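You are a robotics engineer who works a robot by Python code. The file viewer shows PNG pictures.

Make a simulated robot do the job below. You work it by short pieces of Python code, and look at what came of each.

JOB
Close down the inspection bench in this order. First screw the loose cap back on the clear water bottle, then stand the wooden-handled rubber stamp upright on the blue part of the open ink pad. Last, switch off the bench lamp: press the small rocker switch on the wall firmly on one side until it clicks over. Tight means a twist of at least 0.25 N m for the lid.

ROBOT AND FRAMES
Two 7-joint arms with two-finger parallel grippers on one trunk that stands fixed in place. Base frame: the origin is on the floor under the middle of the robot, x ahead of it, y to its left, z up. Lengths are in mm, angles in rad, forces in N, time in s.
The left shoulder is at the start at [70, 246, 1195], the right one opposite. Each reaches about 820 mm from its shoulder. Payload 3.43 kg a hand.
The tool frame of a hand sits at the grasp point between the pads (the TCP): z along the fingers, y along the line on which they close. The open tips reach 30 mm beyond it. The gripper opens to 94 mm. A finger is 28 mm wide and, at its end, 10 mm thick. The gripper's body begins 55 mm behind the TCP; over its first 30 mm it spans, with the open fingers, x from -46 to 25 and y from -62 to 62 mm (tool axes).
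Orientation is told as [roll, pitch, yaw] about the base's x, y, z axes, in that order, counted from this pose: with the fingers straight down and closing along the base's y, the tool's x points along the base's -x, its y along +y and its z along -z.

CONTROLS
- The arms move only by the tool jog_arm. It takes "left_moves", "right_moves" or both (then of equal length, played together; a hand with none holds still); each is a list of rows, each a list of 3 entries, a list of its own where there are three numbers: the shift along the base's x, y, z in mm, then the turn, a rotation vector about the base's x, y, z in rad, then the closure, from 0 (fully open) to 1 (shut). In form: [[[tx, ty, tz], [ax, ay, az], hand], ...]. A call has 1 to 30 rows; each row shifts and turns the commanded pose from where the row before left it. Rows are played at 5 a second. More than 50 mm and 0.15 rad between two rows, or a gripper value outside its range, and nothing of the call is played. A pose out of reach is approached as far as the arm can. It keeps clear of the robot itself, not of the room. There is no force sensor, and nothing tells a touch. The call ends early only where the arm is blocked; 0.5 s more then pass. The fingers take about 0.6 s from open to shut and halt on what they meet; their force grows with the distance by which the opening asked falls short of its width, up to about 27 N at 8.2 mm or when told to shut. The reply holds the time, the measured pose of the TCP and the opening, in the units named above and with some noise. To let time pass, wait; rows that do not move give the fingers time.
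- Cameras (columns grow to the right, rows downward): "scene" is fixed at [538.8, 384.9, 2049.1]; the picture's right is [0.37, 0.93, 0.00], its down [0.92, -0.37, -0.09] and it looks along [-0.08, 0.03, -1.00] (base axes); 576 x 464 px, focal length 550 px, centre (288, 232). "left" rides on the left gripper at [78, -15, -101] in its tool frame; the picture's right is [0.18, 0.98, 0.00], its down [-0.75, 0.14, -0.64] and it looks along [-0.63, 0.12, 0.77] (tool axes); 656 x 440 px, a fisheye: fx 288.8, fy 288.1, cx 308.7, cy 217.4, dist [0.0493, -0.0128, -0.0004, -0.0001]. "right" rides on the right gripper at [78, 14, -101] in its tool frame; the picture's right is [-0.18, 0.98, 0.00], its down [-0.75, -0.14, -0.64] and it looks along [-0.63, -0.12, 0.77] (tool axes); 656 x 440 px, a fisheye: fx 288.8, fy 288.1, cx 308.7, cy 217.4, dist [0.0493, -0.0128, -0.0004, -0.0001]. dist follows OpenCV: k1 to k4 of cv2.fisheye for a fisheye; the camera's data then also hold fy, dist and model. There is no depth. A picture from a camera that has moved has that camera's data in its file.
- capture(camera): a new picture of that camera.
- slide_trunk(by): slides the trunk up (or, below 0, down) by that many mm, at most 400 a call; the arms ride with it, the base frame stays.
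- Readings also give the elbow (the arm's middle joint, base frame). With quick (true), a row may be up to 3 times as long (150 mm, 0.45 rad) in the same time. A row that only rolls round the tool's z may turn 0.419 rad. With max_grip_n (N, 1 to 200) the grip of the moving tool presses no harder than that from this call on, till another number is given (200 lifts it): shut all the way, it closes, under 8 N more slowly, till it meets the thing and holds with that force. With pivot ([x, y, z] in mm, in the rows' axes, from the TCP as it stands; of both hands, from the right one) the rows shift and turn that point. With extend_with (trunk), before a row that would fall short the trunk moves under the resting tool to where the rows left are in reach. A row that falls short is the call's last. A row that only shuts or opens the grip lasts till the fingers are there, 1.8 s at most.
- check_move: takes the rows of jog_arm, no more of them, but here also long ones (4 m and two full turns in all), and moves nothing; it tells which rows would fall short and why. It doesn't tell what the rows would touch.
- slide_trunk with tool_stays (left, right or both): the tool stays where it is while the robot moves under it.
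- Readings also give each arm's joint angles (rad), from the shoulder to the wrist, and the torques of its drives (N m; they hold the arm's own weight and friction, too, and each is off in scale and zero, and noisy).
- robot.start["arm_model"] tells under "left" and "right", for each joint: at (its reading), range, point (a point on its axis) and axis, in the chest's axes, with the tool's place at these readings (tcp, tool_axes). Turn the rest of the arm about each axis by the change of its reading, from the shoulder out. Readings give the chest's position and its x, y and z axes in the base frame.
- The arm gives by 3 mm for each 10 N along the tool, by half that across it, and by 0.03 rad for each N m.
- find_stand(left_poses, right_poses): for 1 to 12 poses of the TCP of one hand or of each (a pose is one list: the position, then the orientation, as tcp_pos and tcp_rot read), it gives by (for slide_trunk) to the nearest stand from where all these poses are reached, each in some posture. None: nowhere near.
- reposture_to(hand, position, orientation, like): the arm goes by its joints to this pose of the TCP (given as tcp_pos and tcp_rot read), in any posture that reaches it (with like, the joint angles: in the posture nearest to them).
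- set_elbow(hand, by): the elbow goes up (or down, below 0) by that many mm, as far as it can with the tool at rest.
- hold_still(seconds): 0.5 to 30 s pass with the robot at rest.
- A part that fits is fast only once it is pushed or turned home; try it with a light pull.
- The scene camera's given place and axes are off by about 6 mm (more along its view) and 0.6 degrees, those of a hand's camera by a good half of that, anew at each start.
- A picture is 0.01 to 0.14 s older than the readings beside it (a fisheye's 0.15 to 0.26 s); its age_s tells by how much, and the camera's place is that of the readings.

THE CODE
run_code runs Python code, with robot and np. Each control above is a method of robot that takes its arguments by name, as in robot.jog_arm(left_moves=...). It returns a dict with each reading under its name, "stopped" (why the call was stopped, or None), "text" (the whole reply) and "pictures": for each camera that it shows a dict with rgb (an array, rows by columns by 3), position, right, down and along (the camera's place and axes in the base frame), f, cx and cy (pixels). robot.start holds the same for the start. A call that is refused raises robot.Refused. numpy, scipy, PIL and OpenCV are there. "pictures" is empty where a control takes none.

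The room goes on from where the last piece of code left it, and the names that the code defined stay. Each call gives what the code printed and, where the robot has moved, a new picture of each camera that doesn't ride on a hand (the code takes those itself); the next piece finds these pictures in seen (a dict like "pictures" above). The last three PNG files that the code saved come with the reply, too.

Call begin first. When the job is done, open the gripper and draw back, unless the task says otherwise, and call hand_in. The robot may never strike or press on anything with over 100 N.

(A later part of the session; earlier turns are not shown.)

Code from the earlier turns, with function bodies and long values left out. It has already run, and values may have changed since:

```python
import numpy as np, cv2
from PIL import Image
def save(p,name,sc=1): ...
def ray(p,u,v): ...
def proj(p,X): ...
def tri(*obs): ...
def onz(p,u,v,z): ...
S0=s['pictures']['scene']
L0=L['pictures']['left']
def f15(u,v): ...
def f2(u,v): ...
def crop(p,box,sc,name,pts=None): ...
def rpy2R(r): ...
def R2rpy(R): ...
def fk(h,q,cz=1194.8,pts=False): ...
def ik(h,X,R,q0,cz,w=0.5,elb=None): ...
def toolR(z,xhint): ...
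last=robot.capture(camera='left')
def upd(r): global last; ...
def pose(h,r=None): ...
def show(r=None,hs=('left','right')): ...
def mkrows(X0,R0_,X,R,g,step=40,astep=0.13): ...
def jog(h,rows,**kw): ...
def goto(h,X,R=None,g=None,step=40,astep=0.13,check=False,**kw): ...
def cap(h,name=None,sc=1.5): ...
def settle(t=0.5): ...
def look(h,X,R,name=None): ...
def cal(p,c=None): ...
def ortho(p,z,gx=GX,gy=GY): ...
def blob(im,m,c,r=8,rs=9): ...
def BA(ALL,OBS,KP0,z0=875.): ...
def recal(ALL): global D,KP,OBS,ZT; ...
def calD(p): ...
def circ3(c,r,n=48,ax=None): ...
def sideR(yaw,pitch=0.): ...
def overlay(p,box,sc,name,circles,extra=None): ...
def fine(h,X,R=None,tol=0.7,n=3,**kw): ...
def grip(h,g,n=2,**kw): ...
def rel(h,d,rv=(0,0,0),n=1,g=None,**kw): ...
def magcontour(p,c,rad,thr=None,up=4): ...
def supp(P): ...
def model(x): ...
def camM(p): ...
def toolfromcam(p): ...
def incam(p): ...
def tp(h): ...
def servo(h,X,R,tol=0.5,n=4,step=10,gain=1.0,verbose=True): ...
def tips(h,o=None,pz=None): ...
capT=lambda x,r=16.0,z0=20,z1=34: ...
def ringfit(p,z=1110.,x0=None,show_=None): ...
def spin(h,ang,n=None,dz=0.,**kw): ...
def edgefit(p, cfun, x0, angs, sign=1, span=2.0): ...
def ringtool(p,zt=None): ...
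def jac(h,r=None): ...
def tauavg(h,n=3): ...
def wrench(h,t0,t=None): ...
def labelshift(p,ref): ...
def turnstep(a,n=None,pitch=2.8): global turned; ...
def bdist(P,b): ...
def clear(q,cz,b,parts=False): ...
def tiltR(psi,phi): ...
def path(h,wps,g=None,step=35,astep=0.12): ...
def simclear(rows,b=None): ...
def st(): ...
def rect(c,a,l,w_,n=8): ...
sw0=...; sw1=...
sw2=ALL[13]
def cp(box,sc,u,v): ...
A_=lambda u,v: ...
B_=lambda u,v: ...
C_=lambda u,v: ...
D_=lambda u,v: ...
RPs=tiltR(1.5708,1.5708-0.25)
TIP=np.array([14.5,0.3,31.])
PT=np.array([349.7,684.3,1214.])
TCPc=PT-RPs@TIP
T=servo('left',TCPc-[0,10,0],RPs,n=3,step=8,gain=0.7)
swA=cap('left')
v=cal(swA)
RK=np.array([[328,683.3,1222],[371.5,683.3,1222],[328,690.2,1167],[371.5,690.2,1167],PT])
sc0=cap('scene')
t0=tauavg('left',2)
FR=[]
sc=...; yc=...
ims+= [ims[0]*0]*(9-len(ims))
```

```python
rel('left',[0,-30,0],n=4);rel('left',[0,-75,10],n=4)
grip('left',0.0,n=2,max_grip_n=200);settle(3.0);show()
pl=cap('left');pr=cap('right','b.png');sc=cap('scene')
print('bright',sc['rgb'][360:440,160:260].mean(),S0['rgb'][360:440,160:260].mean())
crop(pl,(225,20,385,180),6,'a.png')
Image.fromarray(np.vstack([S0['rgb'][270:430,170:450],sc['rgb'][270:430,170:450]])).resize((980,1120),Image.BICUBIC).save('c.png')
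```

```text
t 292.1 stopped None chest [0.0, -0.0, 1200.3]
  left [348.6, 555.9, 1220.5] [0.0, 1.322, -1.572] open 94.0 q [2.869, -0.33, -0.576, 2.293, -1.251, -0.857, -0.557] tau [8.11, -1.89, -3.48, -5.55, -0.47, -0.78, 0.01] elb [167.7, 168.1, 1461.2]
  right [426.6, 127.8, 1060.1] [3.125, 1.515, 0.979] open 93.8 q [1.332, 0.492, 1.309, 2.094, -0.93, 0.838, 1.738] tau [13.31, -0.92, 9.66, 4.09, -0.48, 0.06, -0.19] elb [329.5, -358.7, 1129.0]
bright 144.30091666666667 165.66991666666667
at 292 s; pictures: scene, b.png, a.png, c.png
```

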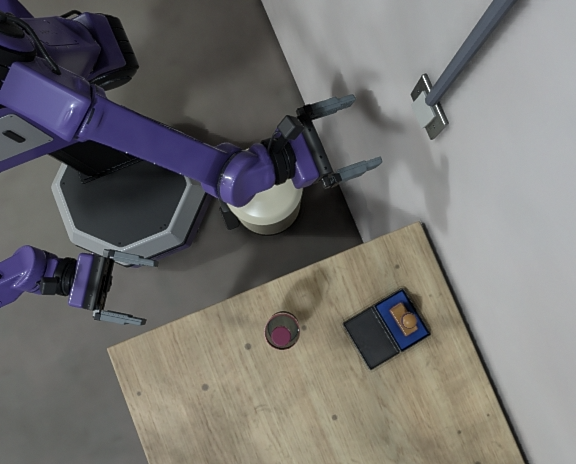

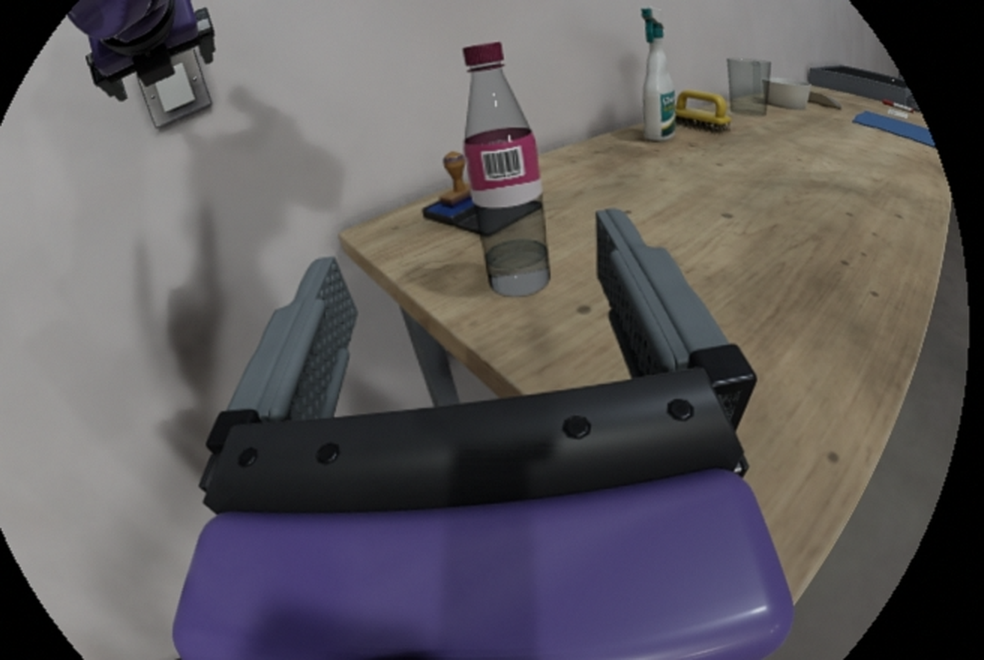

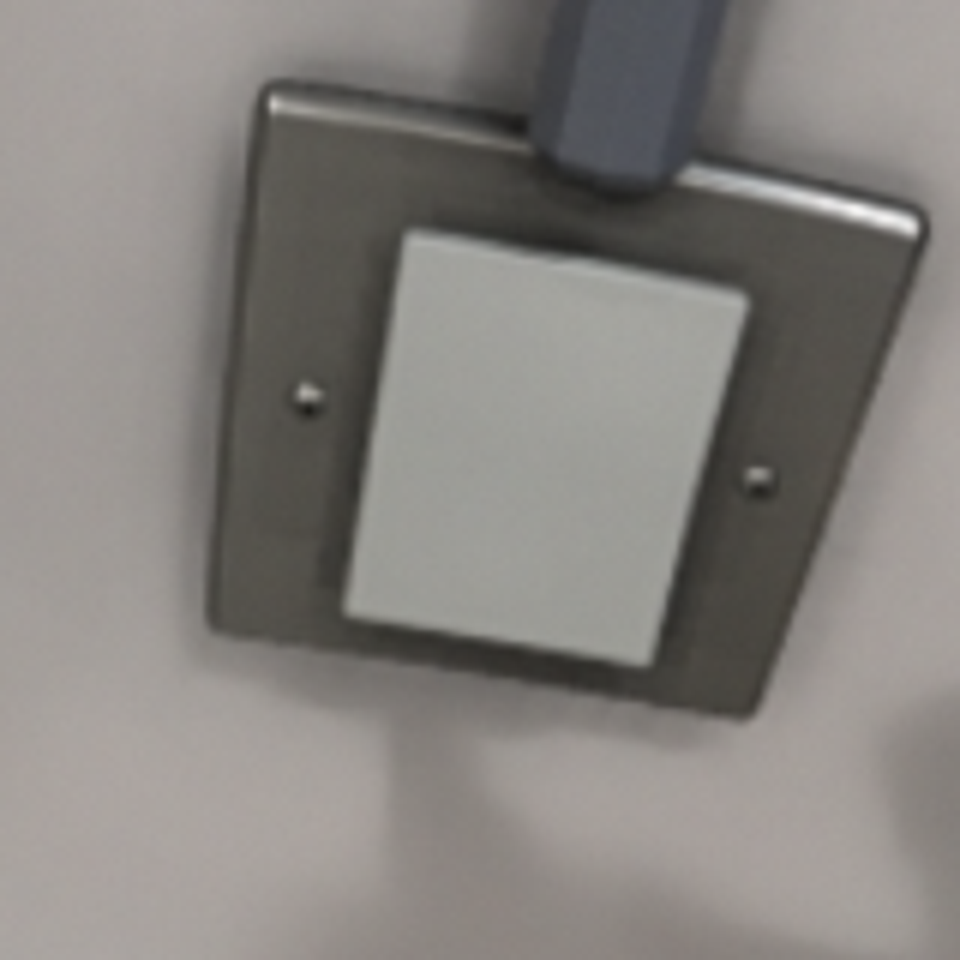

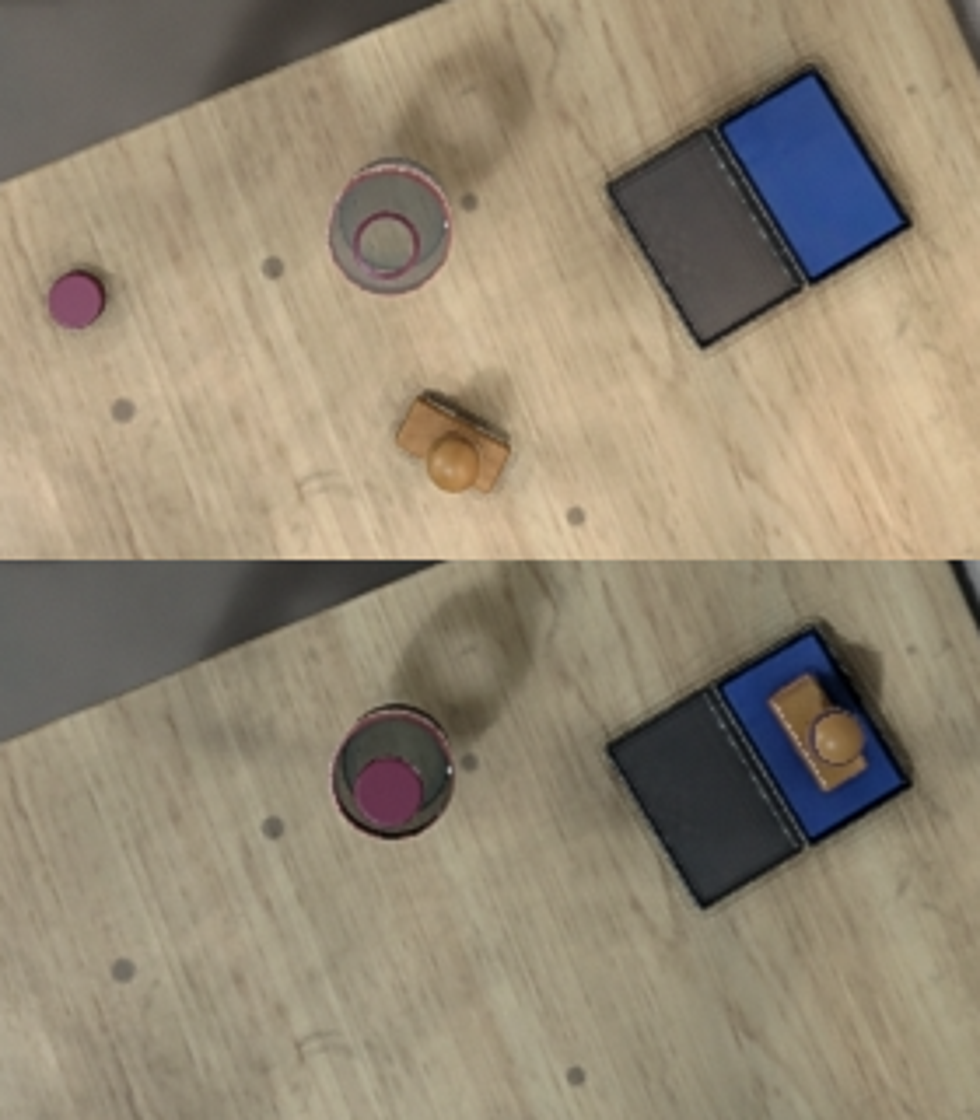

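Request:
hand_in()

```text
Handed in.
```

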